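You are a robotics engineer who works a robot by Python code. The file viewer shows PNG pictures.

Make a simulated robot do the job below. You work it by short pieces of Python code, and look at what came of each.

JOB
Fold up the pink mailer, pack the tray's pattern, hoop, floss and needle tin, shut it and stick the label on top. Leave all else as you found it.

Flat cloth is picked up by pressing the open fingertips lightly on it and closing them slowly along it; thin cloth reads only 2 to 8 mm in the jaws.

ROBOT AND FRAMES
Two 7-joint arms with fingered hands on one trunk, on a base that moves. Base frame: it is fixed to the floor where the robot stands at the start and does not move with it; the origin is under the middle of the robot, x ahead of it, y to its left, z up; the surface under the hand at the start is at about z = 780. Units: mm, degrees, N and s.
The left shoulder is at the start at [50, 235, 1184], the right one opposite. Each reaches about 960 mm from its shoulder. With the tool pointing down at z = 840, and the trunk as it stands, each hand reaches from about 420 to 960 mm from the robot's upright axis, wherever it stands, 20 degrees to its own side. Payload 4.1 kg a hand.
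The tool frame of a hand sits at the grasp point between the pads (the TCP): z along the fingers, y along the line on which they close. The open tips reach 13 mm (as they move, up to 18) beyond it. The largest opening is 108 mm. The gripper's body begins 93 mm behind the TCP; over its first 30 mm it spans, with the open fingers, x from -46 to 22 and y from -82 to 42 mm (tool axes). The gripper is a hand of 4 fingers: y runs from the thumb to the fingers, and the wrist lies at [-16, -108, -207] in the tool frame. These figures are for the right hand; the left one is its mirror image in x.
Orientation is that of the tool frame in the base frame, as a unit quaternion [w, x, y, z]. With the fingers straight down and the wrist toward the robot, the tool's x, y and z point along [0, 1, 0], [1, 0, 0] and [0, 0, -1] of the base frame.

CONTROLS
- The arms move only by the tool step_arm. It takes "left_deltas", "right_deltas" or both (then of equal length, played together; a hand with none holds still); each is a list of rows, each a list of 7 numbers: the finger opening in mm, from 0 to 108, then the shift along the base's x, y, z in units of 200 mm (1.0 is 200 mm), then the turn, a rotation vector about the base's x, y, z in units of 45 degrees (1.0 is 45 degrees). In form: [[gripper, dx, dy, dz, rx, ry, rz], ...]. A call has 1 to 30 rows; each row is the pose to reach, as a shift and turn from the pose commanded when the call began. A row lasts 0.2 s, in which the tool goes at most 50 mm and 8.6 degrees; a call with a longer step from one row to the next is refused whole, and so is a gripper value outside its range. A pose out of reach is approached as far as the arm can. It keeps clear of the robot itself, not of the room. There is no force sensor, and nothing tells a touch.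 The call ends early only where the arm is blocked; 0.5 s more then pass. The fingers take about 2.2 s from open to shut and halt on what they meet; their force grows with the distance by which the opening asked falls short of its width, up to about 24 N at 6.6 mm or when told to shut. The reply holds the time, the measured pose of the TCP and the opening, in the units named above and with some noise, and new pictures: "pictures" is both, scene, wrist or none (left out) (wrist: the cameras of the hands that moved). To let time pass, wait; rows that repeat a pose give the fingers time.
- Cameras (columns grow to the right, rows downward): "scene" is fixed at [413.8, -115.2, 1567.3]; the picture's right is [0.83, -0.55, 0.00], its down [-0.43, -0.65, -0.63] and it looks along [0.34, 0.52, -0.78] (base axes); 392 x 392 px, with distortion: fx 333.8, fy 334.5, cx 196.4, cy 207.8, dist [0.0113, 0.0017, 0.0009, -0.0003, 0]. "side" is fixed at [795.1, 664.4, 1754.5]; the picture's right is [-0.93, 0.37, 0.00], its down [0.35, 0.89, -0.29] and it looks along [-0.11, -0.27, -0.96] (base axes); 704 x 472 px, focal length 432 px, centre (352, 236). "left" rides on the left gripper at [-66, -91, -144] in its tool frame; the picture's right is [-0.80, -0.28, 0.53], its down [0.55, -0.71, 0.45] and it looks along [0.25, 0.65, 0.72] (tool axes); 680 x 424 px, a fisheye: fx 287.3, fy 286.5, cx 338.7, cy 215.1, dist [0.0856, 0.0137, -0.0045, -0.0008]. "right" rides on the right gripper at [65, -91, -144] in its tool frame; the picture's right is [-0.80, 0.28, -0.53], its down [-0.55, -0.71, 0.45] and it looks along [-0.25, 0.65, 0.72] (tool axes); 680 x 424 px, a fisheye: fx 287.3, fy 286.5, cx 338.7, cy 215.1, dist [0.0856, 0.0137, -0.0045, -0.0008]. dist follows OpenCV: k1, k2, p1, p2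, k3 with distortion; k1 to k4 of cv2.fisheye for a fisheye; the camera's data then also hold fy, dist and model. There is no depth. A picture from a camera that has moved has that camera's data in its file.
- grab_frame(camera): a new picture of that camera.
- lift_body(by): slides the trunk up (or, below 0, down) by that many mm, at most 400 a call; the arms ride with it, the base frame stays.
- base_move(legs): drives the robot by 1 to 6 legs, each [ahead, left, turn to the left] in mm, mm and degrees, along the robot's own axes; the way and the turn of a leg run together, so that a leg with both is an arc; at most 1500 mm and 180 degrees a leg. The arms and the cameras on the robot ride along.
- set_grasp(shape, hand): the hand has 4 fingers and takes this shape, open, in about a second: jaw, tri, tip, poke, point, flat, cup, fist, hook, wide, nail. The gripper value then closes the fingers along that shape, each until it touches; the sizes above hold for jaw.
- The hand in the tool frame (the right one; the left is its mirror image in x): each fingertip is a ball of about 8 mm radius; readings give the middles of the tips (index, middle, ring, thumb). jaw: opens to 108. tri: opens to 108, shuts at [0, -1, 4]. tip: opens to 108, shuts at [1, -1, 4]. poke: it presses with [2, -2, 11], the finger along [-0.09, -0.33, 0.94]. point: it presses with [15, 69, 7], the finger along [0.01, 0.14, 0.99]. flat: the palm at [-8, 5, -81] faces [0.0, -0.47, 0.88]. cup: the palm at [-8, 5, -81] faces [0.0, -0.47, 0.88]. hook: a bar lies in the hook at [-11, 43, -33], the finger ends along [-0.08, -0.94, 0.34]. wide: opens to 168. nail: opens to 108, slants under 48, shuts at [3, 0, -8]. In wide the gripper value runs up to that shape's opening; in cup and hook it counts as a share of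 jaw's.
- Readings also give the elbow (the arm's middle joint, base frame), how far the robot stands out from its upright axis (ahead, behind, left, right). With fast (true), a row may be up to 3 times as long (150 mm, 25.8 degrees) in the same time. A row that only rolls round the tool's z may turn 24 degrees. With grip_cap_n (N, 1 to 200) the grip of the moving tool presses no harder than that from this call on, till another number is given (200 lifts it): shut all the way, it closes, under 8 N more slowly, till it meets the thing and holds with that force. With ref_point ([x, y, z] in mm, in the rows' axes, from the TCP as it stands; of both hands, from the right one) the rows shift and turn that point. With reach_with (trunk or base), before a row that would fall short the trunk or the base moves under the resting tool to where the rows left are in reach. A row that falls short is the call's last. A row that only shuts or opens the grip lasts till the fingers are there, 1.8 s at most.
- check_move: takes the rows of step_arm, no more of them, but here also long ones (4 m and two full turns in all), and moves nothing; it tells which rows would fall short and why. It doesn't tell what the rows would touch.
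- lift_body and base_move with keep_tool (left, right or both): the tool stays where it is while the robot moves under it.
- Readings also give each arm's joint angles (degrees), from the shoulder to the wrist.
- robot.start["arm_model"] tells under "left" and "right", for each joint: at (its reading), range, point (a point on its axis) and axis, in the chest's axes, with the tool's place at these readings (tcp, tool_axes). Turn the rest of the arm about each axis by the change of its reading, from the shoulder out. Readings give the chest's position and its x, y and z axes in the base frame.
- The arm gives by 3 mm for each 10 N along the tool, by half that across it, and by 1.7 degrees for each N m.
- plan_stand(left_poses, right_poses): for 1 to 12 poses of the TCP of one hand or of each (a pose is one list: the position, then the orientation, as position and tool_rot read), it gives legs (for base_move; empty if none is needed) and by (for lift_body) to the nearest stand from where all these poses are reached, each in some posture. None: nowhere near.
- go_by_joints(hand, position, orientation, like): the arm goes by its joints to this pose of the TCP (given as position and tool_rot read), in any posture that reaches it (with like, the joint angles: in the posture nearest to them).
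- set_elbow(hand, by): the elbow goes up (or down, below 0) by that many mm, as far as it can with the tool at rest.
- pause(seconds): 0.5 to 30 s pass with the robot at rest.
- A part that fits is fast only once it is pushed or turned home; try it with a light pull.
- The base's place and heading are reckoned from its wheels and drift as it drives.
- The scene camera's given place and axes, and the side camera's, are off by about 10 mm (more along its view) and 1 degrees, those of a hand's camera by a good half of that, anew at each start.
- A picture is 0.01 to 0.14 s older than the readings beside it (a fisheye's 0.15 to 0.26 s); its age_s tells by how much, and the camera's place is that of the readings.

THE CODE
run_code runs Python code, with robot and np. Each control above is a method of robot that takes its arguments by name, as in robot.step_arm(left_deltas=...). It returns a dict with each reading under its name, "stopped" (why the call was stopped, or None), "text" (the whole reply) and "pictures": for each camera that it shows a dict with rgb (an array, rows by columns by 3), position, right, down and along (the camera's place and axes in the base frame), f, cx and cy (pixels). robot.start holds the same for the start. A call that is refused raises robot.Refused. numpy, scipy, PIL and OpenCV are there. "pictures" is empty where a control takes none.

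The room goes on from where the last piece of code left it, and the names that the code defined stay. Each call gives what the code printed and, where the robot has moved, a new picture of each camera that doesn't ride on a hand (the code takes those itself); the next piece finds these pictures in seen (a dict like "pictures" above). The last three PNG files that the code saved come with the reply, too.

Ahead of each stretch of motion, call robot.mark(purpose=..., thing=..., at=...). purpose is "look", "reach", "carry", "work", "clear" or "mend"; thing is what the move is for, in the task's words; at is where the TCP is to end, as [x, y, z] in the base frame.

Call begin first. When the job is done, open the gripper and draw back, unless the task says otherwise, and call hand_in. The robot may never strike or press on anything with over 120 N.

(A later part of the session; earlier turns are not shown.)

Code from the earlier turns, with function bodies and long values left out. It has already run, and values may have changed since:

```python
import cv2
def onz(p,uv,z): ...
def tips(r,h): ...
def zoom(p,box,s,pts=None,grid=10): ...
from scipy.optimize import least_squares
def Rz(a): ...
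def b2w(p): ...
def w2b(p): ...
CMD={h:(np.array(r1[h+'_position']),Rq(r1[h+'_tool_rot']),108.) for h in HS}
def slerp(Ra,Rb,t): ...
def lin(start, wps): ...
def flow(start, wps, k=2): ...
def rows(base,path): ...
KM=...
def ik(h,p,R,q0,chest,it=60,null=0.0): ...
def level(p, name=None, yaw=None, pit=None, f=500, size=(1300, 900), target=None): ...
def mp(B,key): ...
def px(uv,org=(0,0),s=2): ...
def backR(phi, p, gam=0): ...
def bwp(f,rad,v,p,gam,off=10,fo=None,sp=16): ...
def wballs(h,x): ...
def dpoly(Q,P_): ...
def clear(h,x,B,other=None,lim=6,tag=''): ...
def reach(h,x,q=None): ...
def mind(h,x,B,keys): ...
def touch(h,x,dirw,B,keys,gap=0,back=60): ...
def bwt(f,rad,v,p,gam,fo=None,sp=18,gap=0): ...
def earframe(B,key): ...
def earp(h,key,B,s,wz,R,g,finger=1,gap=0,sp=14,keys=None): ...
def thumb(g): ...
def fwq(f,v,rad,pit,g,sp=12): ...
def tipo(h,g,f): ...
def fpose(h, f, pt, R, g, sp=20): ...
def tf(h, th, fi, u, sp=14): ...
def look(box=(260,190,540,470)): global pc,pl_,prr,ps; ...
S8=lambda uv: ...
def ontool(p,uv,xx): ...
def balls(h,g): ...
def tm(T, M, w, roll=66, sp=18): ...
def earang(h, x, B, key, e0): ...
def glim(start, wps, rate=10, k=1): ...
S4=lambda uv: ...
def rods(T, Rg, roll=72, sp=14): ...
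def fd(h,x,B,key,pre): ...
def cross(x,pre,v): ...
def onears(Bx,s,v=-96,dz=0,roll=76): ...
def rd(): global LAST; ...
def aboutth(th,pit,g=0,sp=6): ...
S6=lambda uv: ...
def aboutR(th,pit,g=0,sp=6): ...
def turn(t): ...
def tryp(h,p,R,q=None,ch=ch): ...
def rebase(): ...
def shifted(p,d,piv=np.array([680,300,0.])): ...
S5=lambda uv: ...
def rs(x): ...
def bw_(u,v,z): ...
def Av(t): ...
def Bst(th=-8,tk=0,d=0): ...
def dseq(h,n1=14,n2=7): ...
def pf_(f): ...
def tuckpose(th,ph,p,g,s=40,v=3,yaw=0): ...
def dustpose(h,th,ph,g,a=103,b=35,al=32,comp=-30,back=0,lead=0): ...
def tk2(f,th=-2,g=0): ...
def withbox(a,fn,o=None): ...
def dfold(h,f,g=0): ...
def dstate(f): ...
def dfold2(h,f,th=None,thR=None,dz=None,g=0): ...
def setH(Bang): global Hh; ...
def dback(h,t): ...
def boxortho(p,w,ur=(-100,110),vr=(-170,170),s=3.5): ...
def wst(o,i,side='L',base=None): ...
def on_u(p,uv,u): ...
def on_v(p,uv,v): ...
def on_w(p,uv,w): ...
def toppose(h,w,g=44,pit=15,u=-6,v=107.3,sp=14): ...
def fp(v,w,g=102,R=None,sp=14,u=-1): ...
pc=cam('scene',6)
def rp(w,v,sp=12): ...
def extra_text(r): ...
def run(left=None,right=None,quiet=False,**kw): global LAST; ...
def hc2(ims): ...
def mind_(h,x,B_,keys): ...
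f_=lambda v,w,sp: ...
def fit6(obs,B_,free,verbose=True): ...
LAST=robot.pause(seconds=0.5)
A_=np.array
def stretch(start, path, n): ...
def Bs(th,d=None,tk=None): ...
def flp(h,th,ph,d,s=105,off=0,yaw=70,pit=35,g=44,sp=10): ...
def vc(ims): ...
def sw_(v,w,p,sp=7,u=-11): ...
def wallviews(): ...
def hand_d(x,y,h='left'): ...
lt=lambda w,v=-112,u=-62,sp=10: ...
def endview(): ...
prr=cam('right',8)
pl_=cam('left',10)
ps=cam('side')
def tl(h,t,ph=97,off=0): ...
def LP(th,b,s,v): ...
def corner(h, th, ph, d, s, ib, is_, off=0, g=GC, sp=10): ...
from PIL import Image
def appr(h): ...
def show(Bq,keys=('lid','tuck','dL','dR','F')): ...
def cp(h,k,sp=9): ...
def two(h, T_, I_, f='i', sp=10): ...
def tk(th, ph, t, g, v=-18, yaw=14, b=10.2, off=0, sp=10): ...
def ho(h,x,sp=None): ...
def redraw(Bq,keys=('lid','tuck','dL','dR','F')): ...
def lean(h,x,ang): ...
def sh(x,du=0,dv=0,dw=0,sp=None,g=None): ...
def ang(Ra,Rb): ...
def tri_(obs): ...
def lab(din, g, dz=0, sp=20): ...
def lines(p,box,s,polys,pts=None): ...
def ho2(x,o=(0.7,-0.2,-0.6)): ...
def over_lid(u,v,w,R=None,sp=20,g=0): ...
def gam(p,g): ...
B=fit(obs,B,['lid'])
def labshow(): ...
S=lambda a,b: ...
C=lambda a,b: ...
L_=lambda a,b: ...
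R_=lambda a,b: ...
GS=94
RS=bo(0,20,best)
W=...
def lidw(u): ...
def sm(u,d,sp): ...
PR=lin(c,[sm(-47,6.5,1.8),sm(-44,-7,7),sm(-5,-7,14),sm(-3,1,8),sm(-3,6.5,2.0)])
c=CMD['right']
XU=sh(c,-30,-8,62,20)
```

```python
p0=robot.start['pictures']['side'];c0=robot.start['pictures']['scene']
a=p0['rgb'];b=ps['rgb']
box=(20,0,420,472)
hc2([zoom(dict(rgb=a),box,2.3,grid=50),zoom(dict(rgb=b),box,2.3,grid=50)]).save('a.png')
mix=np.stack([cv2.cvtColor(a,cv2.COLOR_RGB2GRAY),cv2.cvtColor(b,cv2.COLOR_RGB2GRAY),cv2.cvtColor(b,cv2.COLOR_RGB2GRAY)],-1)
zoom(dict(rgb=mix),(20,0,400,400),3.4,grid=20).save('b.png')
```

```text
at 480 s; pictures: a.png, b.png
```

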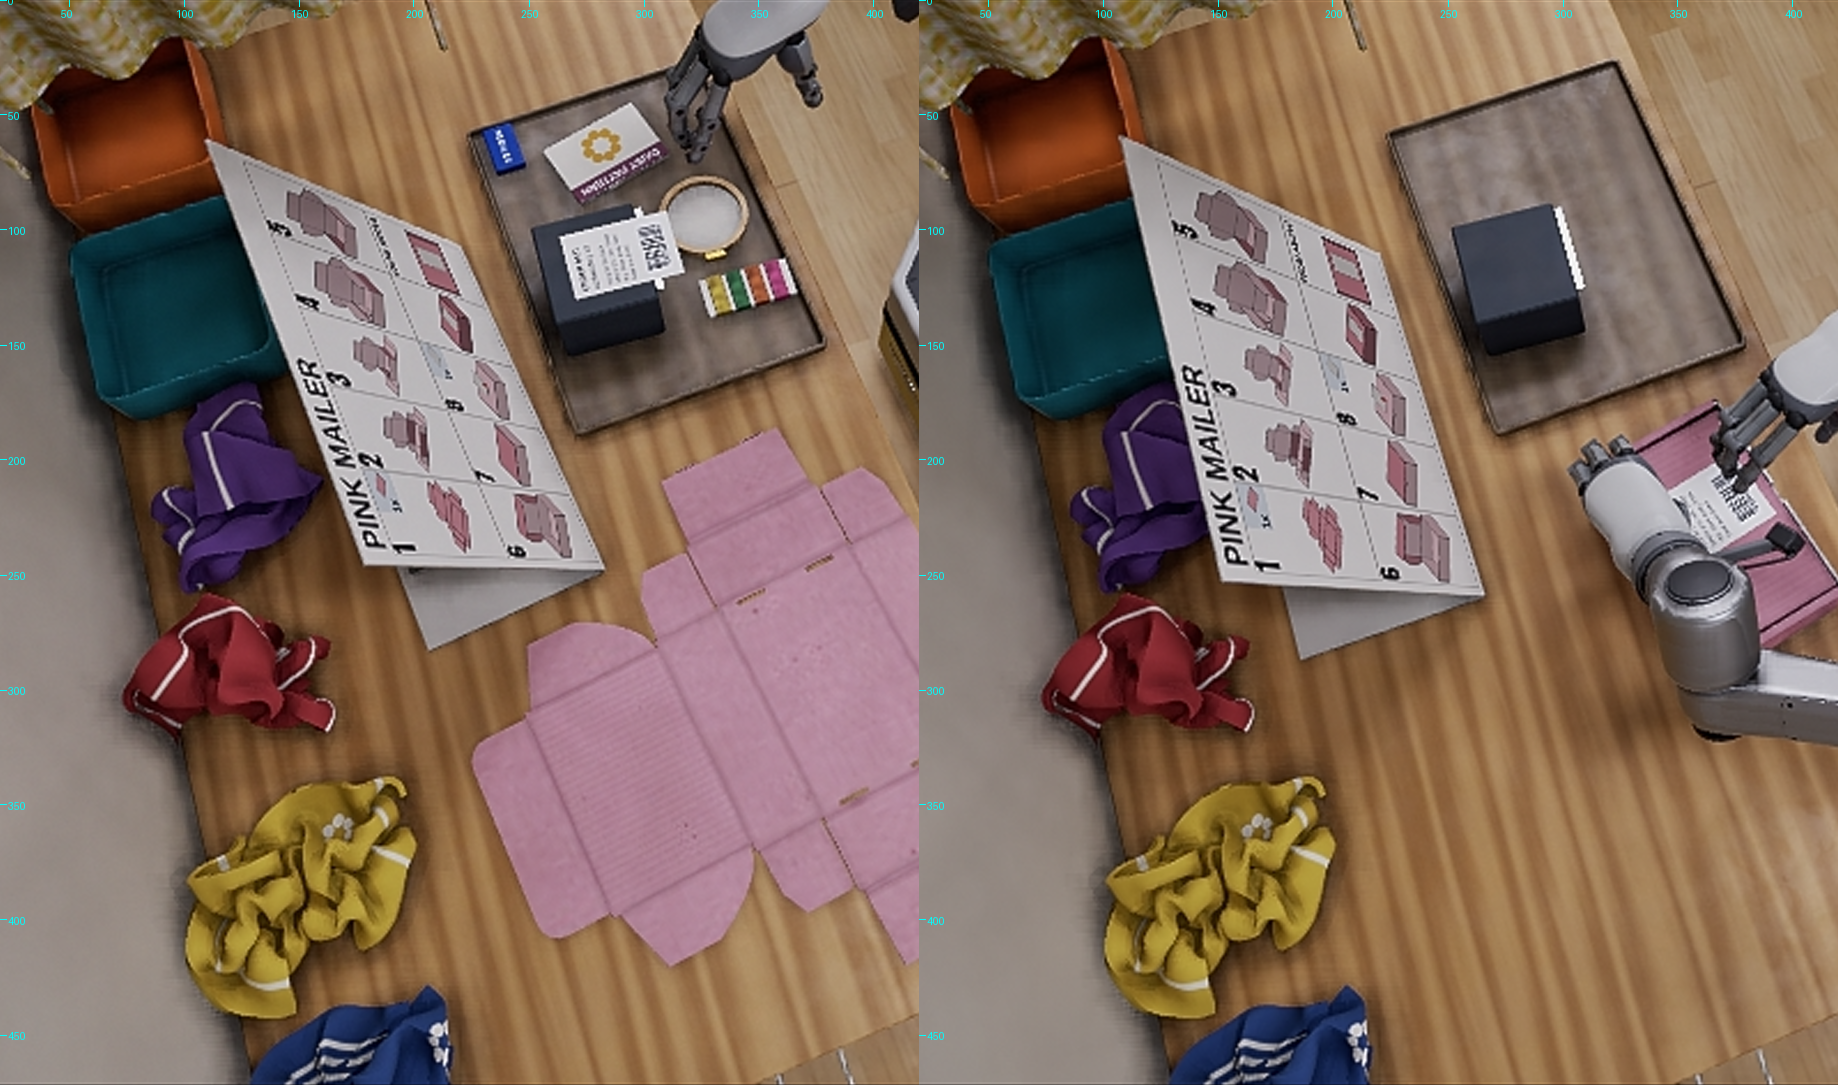

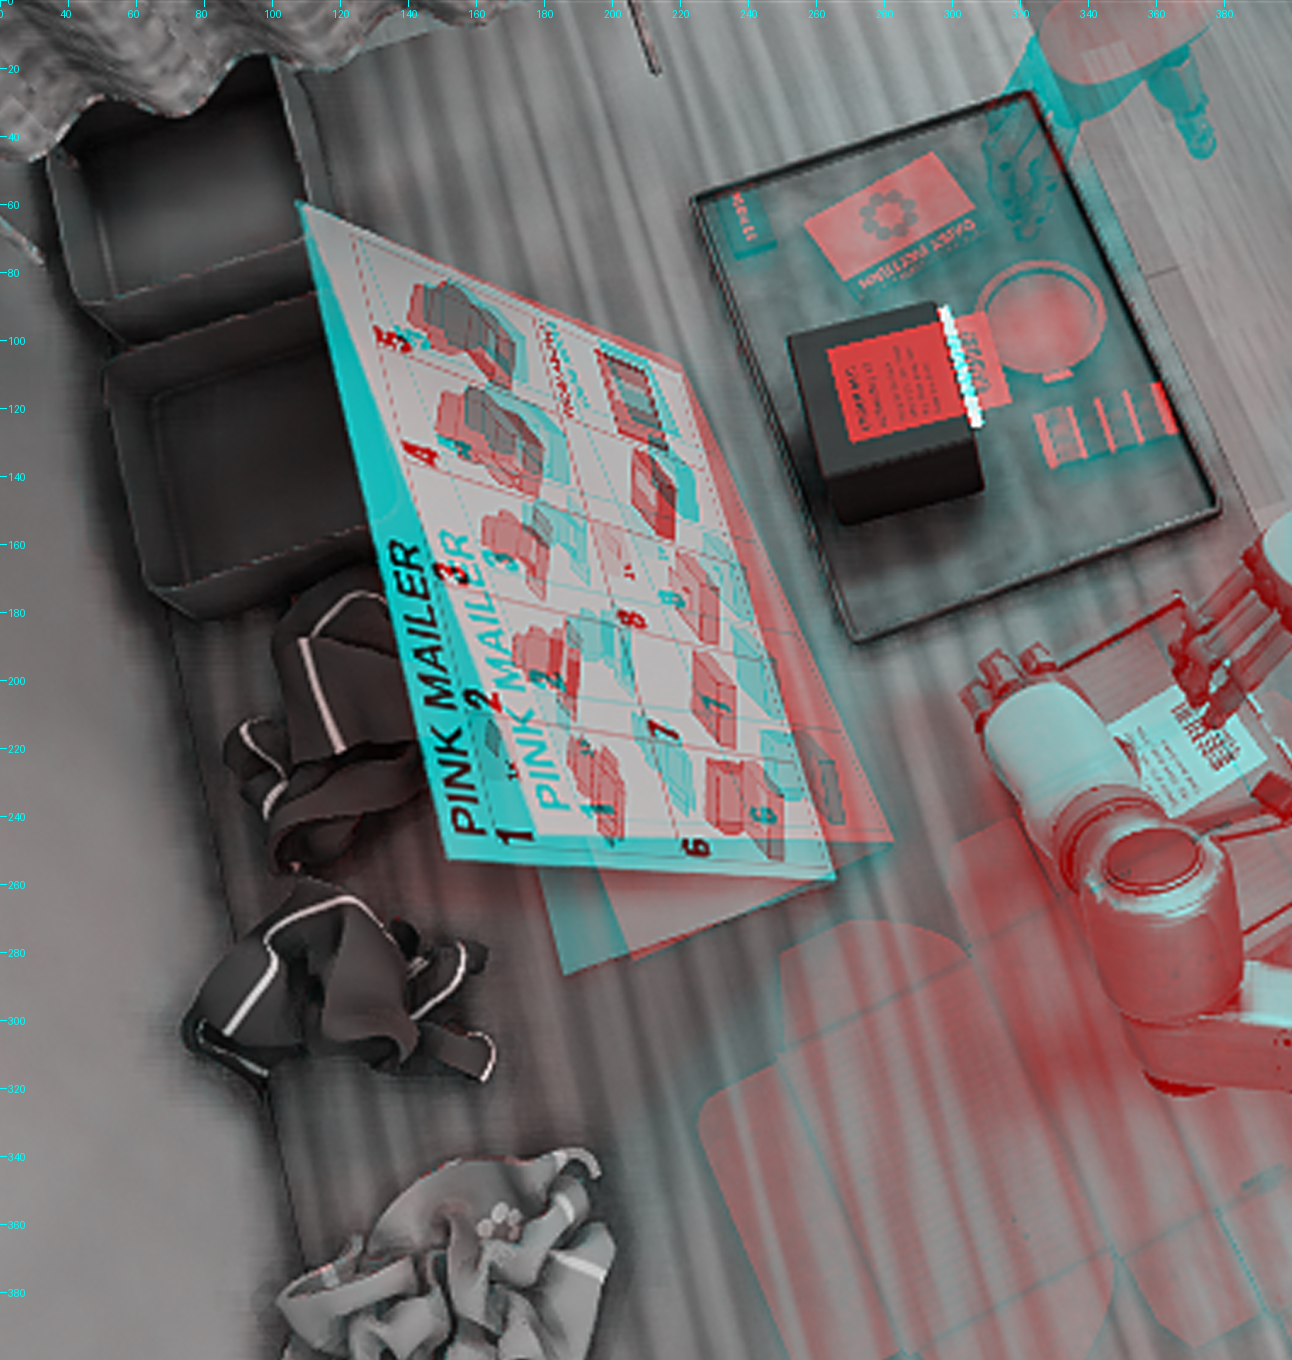

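```python
q0=dict(ps);q0['rgb']=p0['rgb'];d0=dict(pc);d0['rgb']=c0['rgb']
Z=lambda a,b:px((a,b),(20,0),3.4)
old=dict(FL=Z(894,843),FR=Z(679,361),BL=Z(633,962));new=dict(FL=Z(835,879),FR=Z(684,374),BL=Z(565,976))
PO={k:onz(q0,v,783) for k,v in old.items()};PN={k:onz(ps,v,783) for k,v in new.items()}
for k in PO: print(k,np.round(PO[k]),np.round(PN[k]),round(np.linalg.norm(PO[k]-PN[k]),1))
Po=A_([PO[k][:2] for k in PO]);Pn=A_([PN[k][:2] for k in PO])
def f_(x): return ((Rz(x[2])[:2,:2]@(Po-Po.mean(0)).T).T+Po.mean(0)+x[:2]-Pn).ravel()
s_=least_squares(f_,[0,0,0]);print(s_.x,s_.fun)
mv=lambda P_:Rz(s_.x[2])[:2,:2]@(A_(P_[:2])-Po.mean(0))+Po.mean(0)+s_.x[:2]-A_(P_[:2])
TL,r_=tri_([(ps,Z(447,860)),(pc,px((886,341),(0,0),3))]);print('top left now',TL,r_)
cen=(PO['FR']+PO['BL'])/2;print('centre shift',np.linalg.norm(mv(cen)),'front mid',np.linalg.norm(mv((PO['FR']+PO['FL'])/2)),'TL',np.linalg.norm(mv(TL-[45,0,0])))
print(KM['left'].keys(),ik('left',CMD['left'][0],CMD['left'][1],np.array(LAST['left_joint angles']),np.array(LAST['chest position']),12,0.15)[2].round())
```

```text
FL [862. 353. 783.] [908. 362. 783.] 46.9
FR [890. -70. 783.] [889. -58. 783.] 12.4
BL [1053.  366.  783.] [1099.  358.  783.] 46.1
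[30.4  4.5 -6.1] [-0.6  2.5  0.4 -1.4  0.2 -1. ]
top left now [1057.1  360.2 1046.7] [ 0.3  0.1  0.3 -0.1]
centre shift 22.923848316270742 front mid 25.38573145648837 TL 45.51091938570261
dict_keys(['P', 'A', 'at', 'rng', 'tcp', 'T']) [[ 124.  498. 1254.]
 [ 142.  568. 1264.]
 [ 235.  618. 1219.]
 [ 465.  705. 1108.]
 [ 562.  678. 1064.]
 [ 734.  522. 1037.]
 [ 739.  478. 1003.]]
at 480 s; pictures: none, as the robot has not moved
```

```python
pB=pl_;sB=ps;cB=pc;rB=prr
cl=CMD['left']
PL=lin(cl,[sh(cl,0,11,3.0,3)]);n1=len(PL)
XL2=sh(cl,-6,36,42,14)
PL+=flow(PL[-1],[sh(cl,-1,17,14,7),XL2],1)
robot.mark(purpose="work",thing="label",at=np.round(PL[n1-1][0]).tolist())
run(PL,None)
look()
hc2([zoom(rB,(220,150,420,330),4.5),zoom(prr,(220,150,420,330),4.5)]).save('a.png')
hc2([zoom(cB,(115,170,230,275),7.5),zoom(pc,(115,170,230,275),7.5)]).save('b.png')
hc2([boxortho(pB,71.5,(-90,90),(-125,50),4.5),boxortho(pl_,71.5,(-90,90),(-125,50),4.5)]).save('c.png')
```

```text
left pos [711.3 389.7 914.4] box [ 32.3 -20.  132.8] err [-1.3 -2.2  1.9] rot [ 0.2 -0.2 -0.2] gap 60.5 q [59, 43, -71, 67, -50, 47, 118]
right pos [593.6 377.3 900.2] box [-85.8 -12.7 118.6] err [-1.4  1.5  1.4] rot [ 0.  -0.3  0.1] gap 92.2 q [24, 14, -60, 116, -20, -81, 64]
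at 483 s; pictures: scene, side, a.png, b.png, c.png
```

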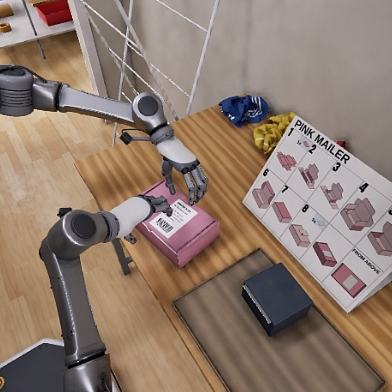

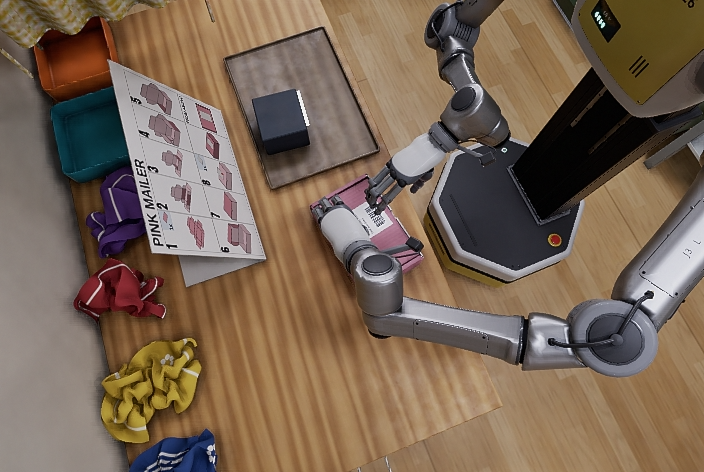

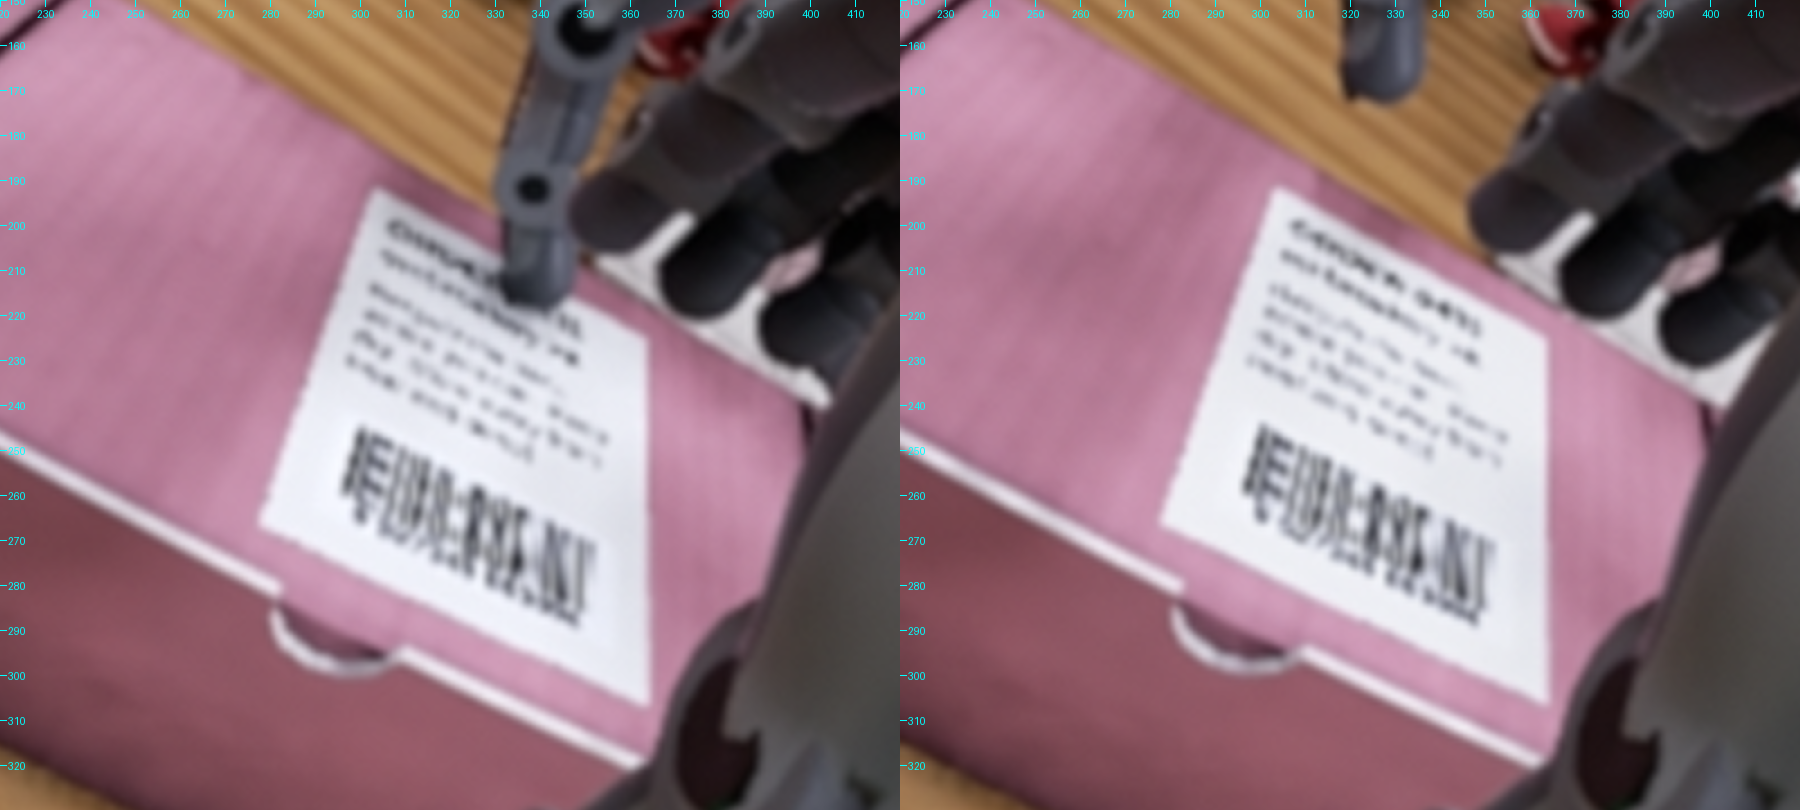

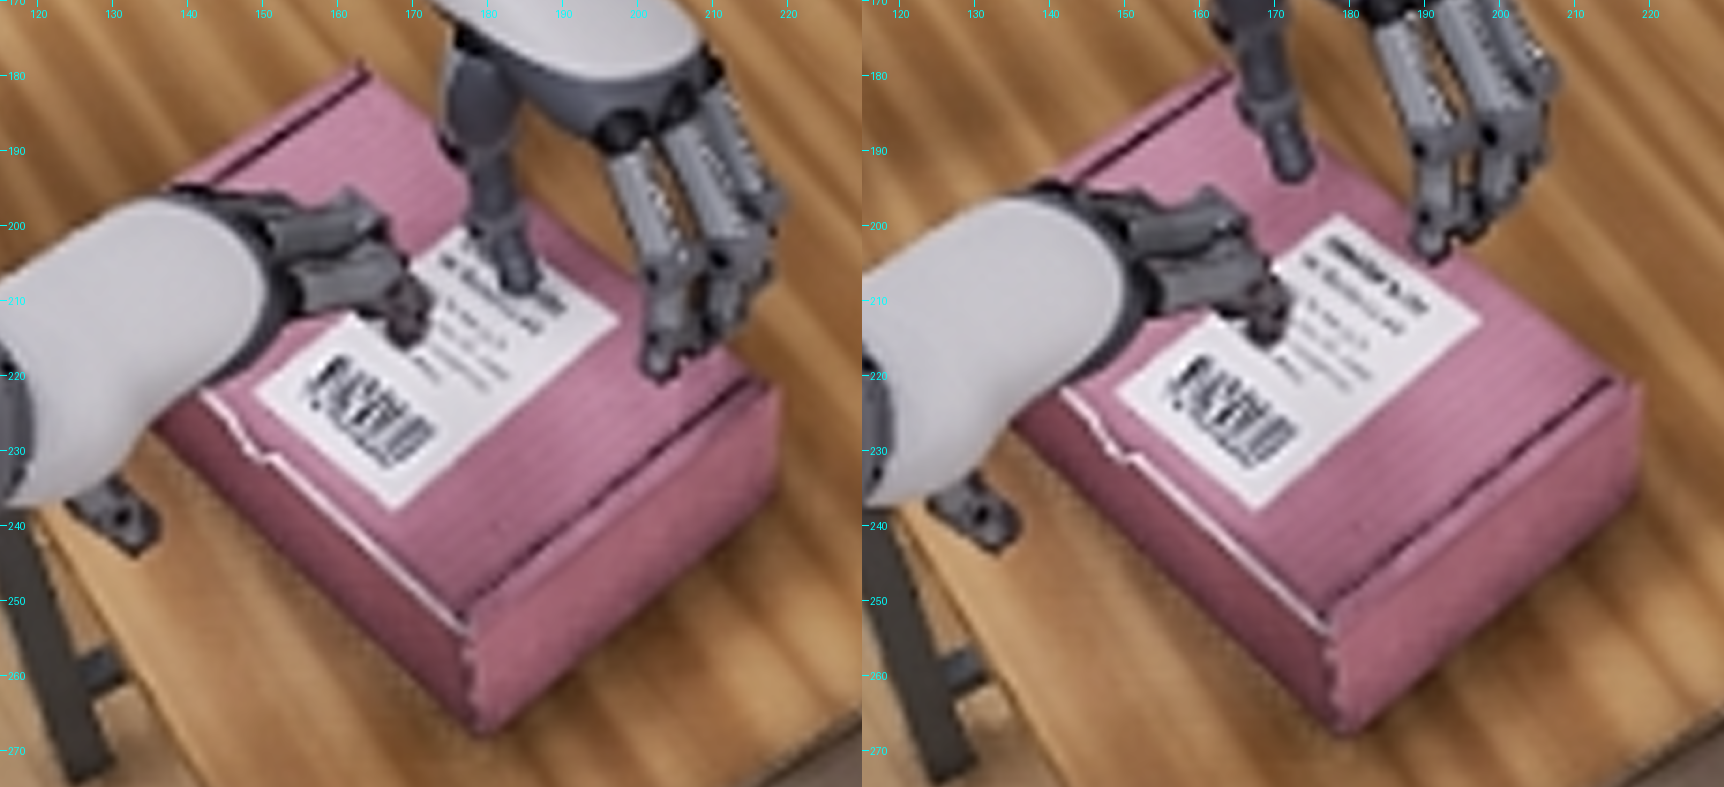

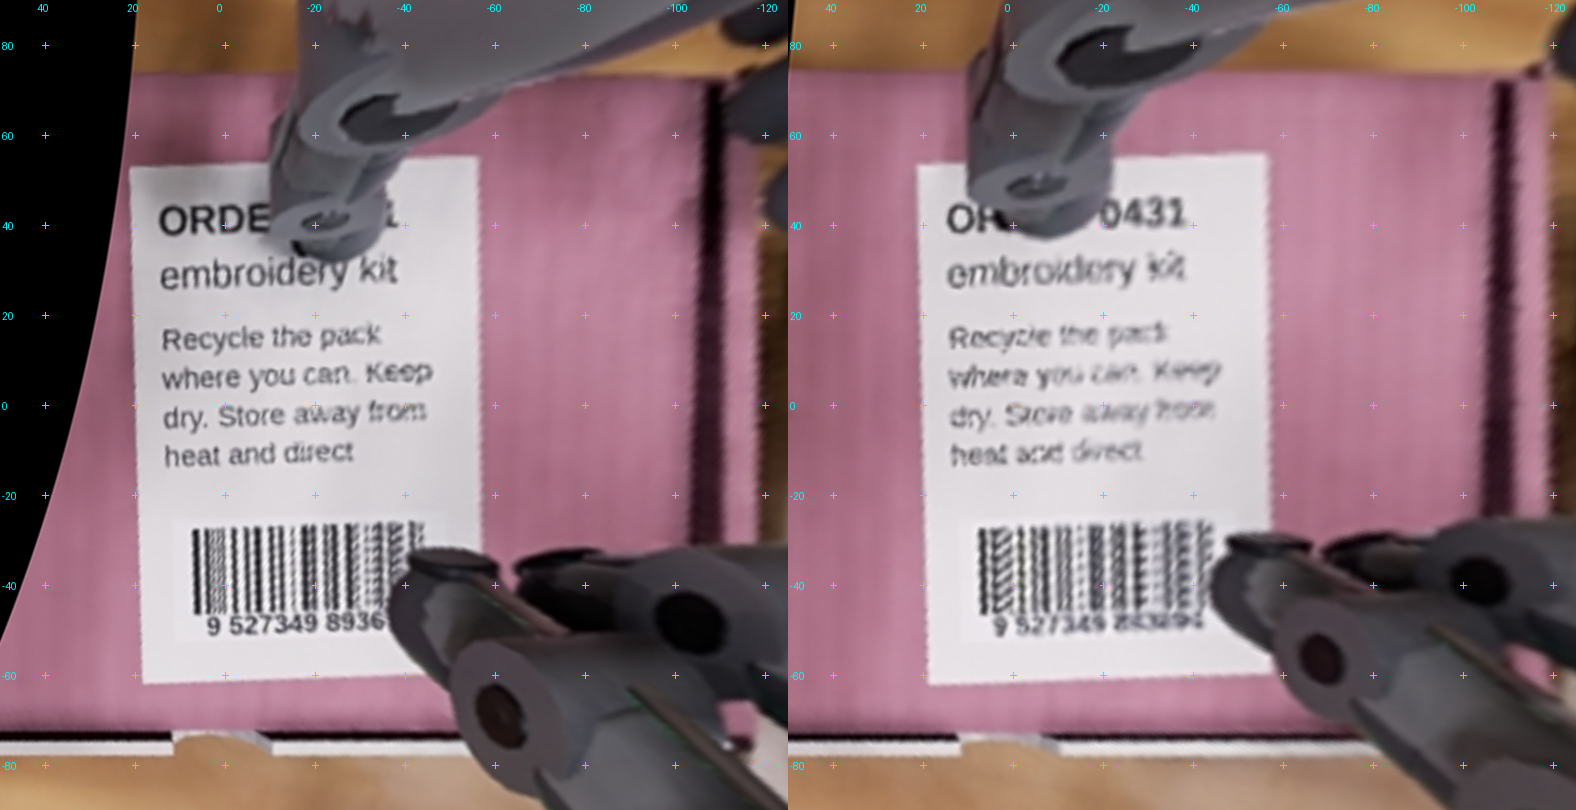

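```python
cl=CMD['left'];c=CMD['right']
PL=glim(cl,[(cl[0]+[-15,45,45],cl[1],76,26),(A_([630,570,1010.]),cl[1],108,34)],10,1)
PR=glim(c,[(c[0]+[-18,-35,40],c[1],100,22),(A_([520,240,1000.]),c[1],108,28)],10,1)
n=max(len(PL),len(PR));PL=stretch(cl,PL,n);PR=stretch(c,PR,n)
for i in range(n): clear('left',PL[i],B,PR[i],lim=15,tag=str(i));clear('right',PR[i],B,lim=15)
r_=robot.check_move(left_deltas=rows(cl,PL),right_deltas=rows(c,PR));print(r_['text'])
if 'every row is in reach' in r_['text']:
    robot.mark(purpose="clear",thing="pink mailer",at=np.round(PR[-1][0]).tolist())
    run(PL,PR)
    look()
    hc2([zoom(ps,(290,160,440,310),6),zoom(pc,(110,160,240,285),7.2)]).save('a.png')
    hc2([level(pl_,f=900,size=(850,700),target=b2w(A_([0,0,50.]))) and Image.fromarray(level(pl_,f=900,size=(850,700),target=b2w(A_([0,0,50.])))['rgb']),Image.fromarray(level(prr,f=900,size=(850,700),target=b2w(A_([0,0,50.])))['rgb'])]).save('b.png')
```

```text
0 
 
1 
 
2 
 
3 
 
4 
 
5 
 
6 
 
7 
 
right hand would fall short: row 8 (row 8: the arm would meet the robot's body; short by 12.0 mm and 0.0 degrees; the last pose is in reach with the trunk moved by 50.0 mm; with reach_with the robot looks for a place from which the rows are in reach)
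left fingertips at the last pose, as now bent (base frame): [[632.0, 530.0, 1019.0], [650.0, 535.0, 1015.0], [667.0, 539.0, 1016.0], [621.0, 605.0, 1000.0]]
right fingertips at the last pose, as now bent (base frame): [[569.0, 257.0, 1018.0], [572.0, 238.0, 1016.0], [575.0, 220.0, 1017.0], [469.0, 228.0, 980.0]]
at 483 s; pictures: scene, side
```

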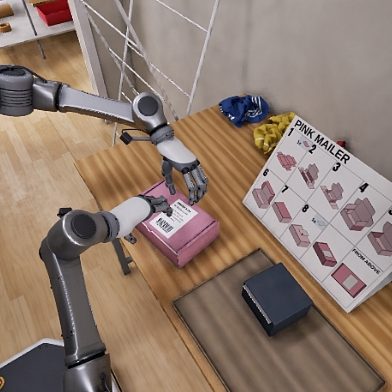

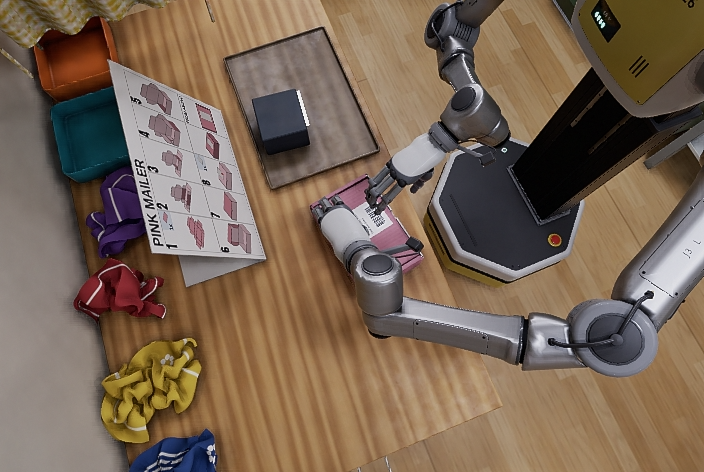

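```python
PL=glim(cl,[(cl[0]+[-15,45,45],cl[1],76,26),(A_([630,570,1010.]),cl[1],108,34)],10,1)
PR=glim(c,[(c[0]+[-10,-35,38],c[1],100,22),(A_([570,200,985.]),c[1],108,30)],10,1)
n=max(len(PL),len(PR));PL=stretch(cl,PL,n);PR=stretch(c,PR,n)
r_=robot.check_move(left_deltas=rows(cl,PL),right_deltas=rows(c,PR));print(r_['text'])
if 'every row is in reach' in r_['text']:
    robot.mark(purpose="clear",thing="pink mailer",at=np.round(PR[-1][0]).tolist())
    run(PL,PR)
    look()
    hc2([zoom(ps,(290,160,440,310),6),zoom(pc,(110,160,240,285),7.2)]).save('a.png')
    hc2([Image.fromarray(level(p,f=800,size=(850,700),target=b2w(A_([0,0,50.])))['rgb']) for p in(pl_,prr)]).save('b.png')
```

```text
every row is in reach
left fingertips at the last pose, as now bent (base frame): [[632.0, 530.0, 1019.0], [650.0, 535.0, 1015.0], [667.0, 539.0, 1016.0], [621.0, 605.0, 1000.0]]
right fingertips at the last pose, as now bent (base frame): [[619.0, 217.0, 1003.0], [622.0, 198.0, 1001.0], [625.0, 180.0, 1002.0], [519.0, 188.0, 965.0]]
left pos [ 629.3  569.8 1014. ] box [-18.8 171.2 232.4] err [-0.7 -0.2  4. ] rot [ 0.1 -0.2 -0.1] gap 102.5 q [51, 71, -61, 88, -44, 56, 116]
right pos [568.9 202.4 984.3] box [-139.2 -181.1  202.7] err [-1.1  2.4 -0.7] rot [ 0.2 -0.3  0.2] gap 108.0 q [18, 35, -43, 142, -3, -85, 55]
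at 485 s; pictures: scene, side, a.png, b.png
```

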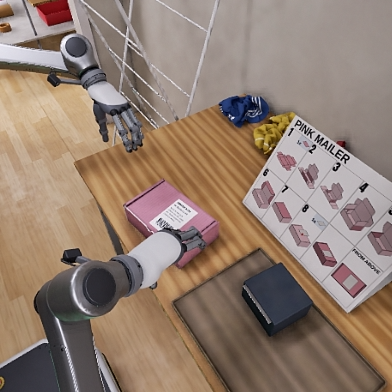

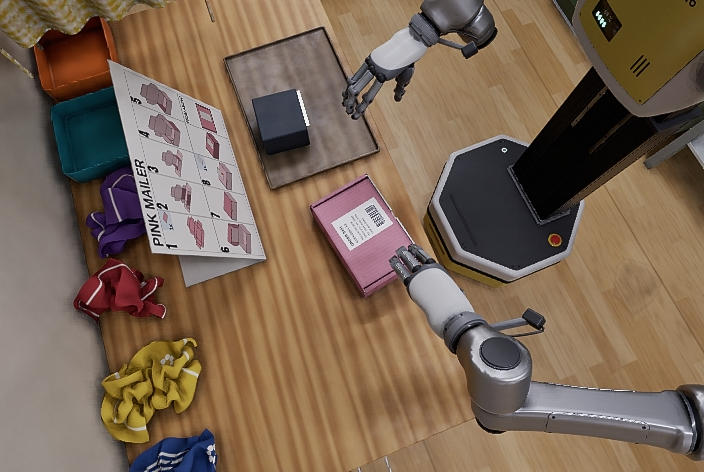

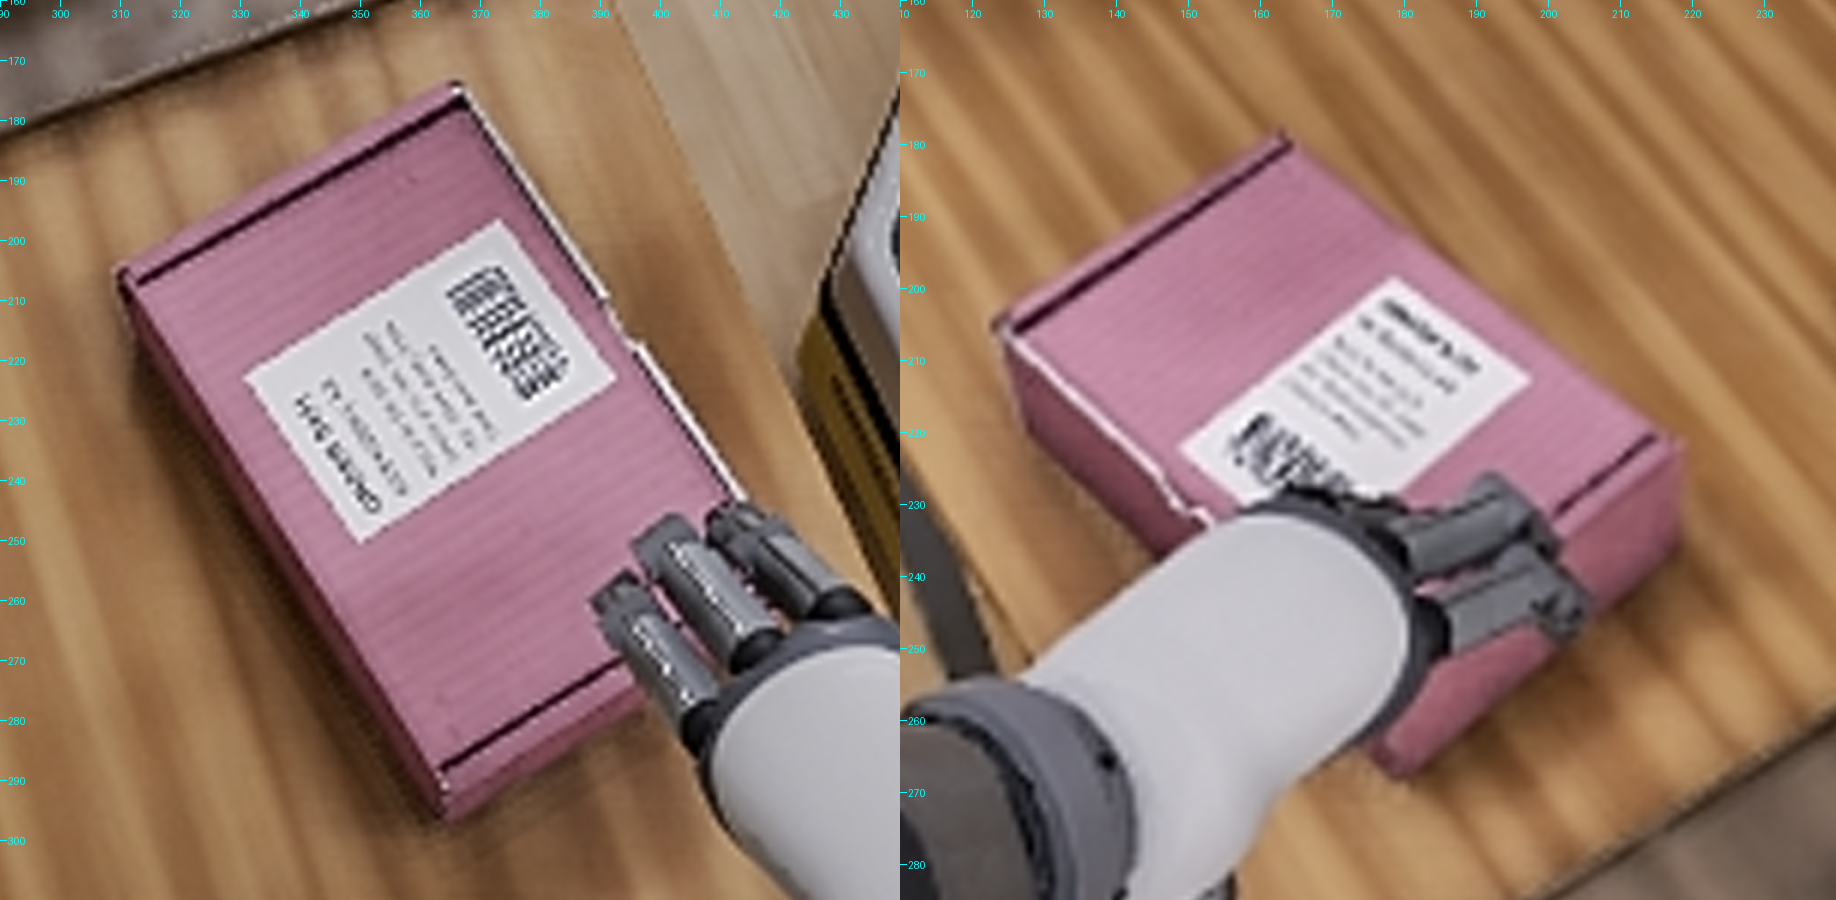

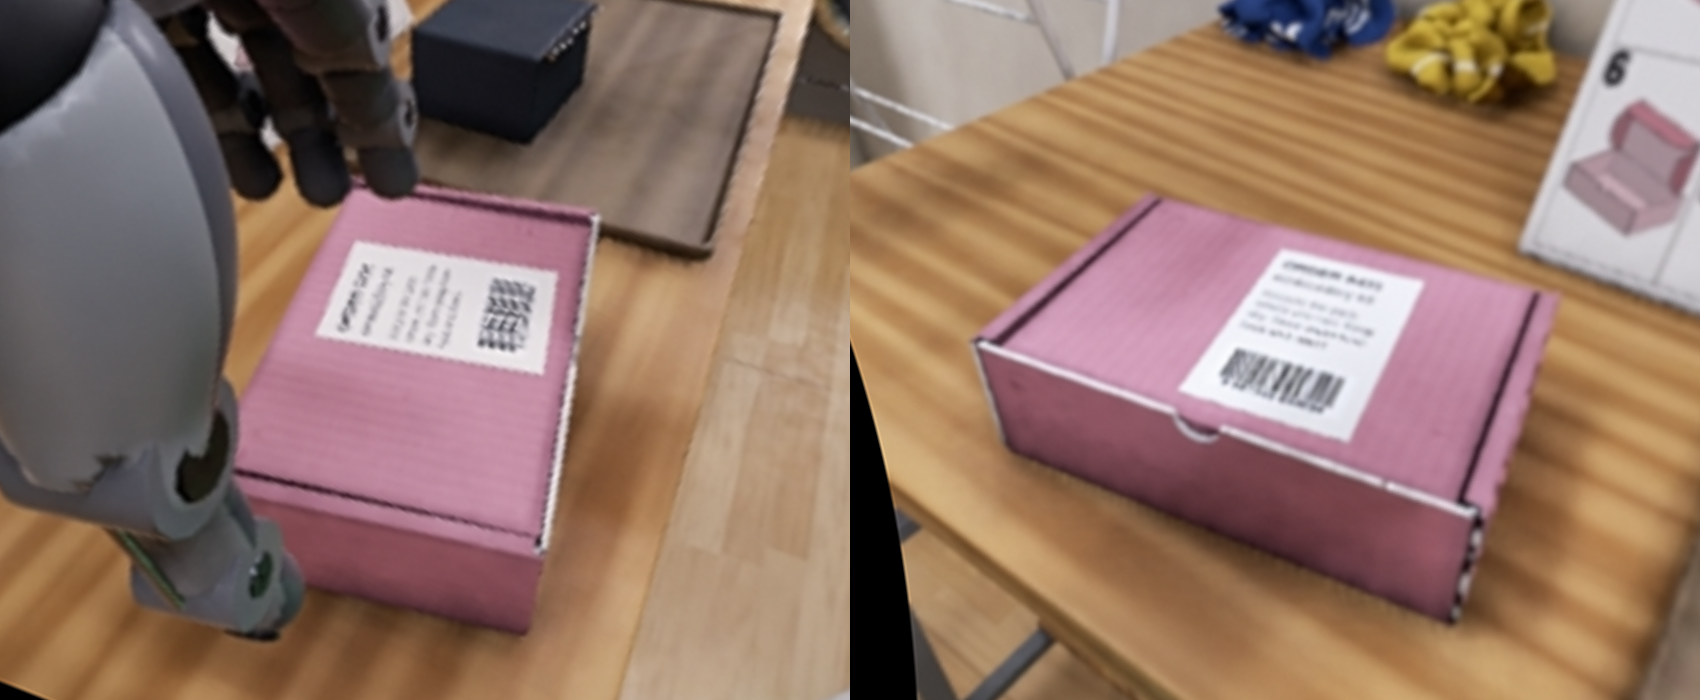

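```python
rA=level(prr,f=1100,size=(850,700),target=b2w(A_([0,0,50.])))['rgb'];sA=ps['rgb'].astype(float)
LAST=robot.pause(seconds=3)
look()
rN=level(prr,f=1100,size=(850,700),target=b2w(A_([0,0,50.])))['rgb']
hc2([Image.fromarray(rA),Image.fromarray(rN)]).save('a.png')
d=np.abs(ps['rgb'].astype(float)-sA).mean(-1)[170:245,305:395];print(d.mean(),d.max())
print(LAST['left_finger_gap'],LAST['right_finger_gap'])
```

```text
0.6757037037037037 11.333333333333334
104.9 108.0
at 488 s; pictures: scene, side, a.png
```

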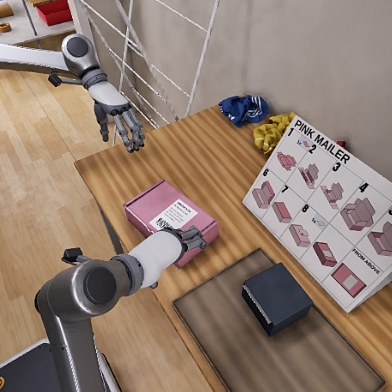

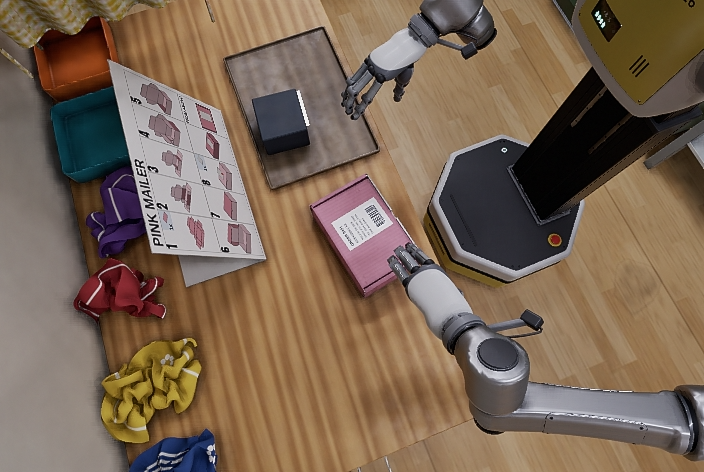

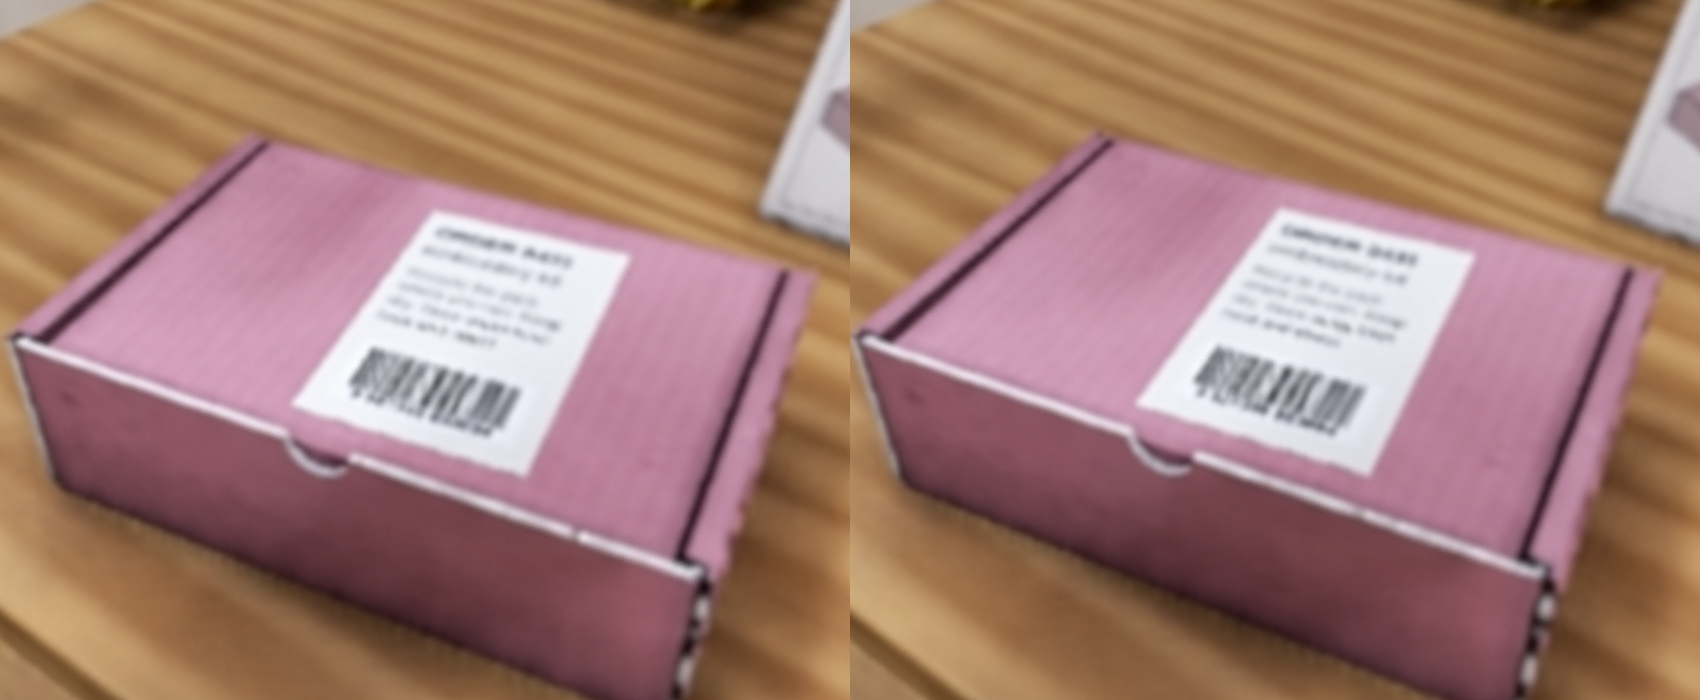

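Request:
hand_in()

```text
Handed in.
```

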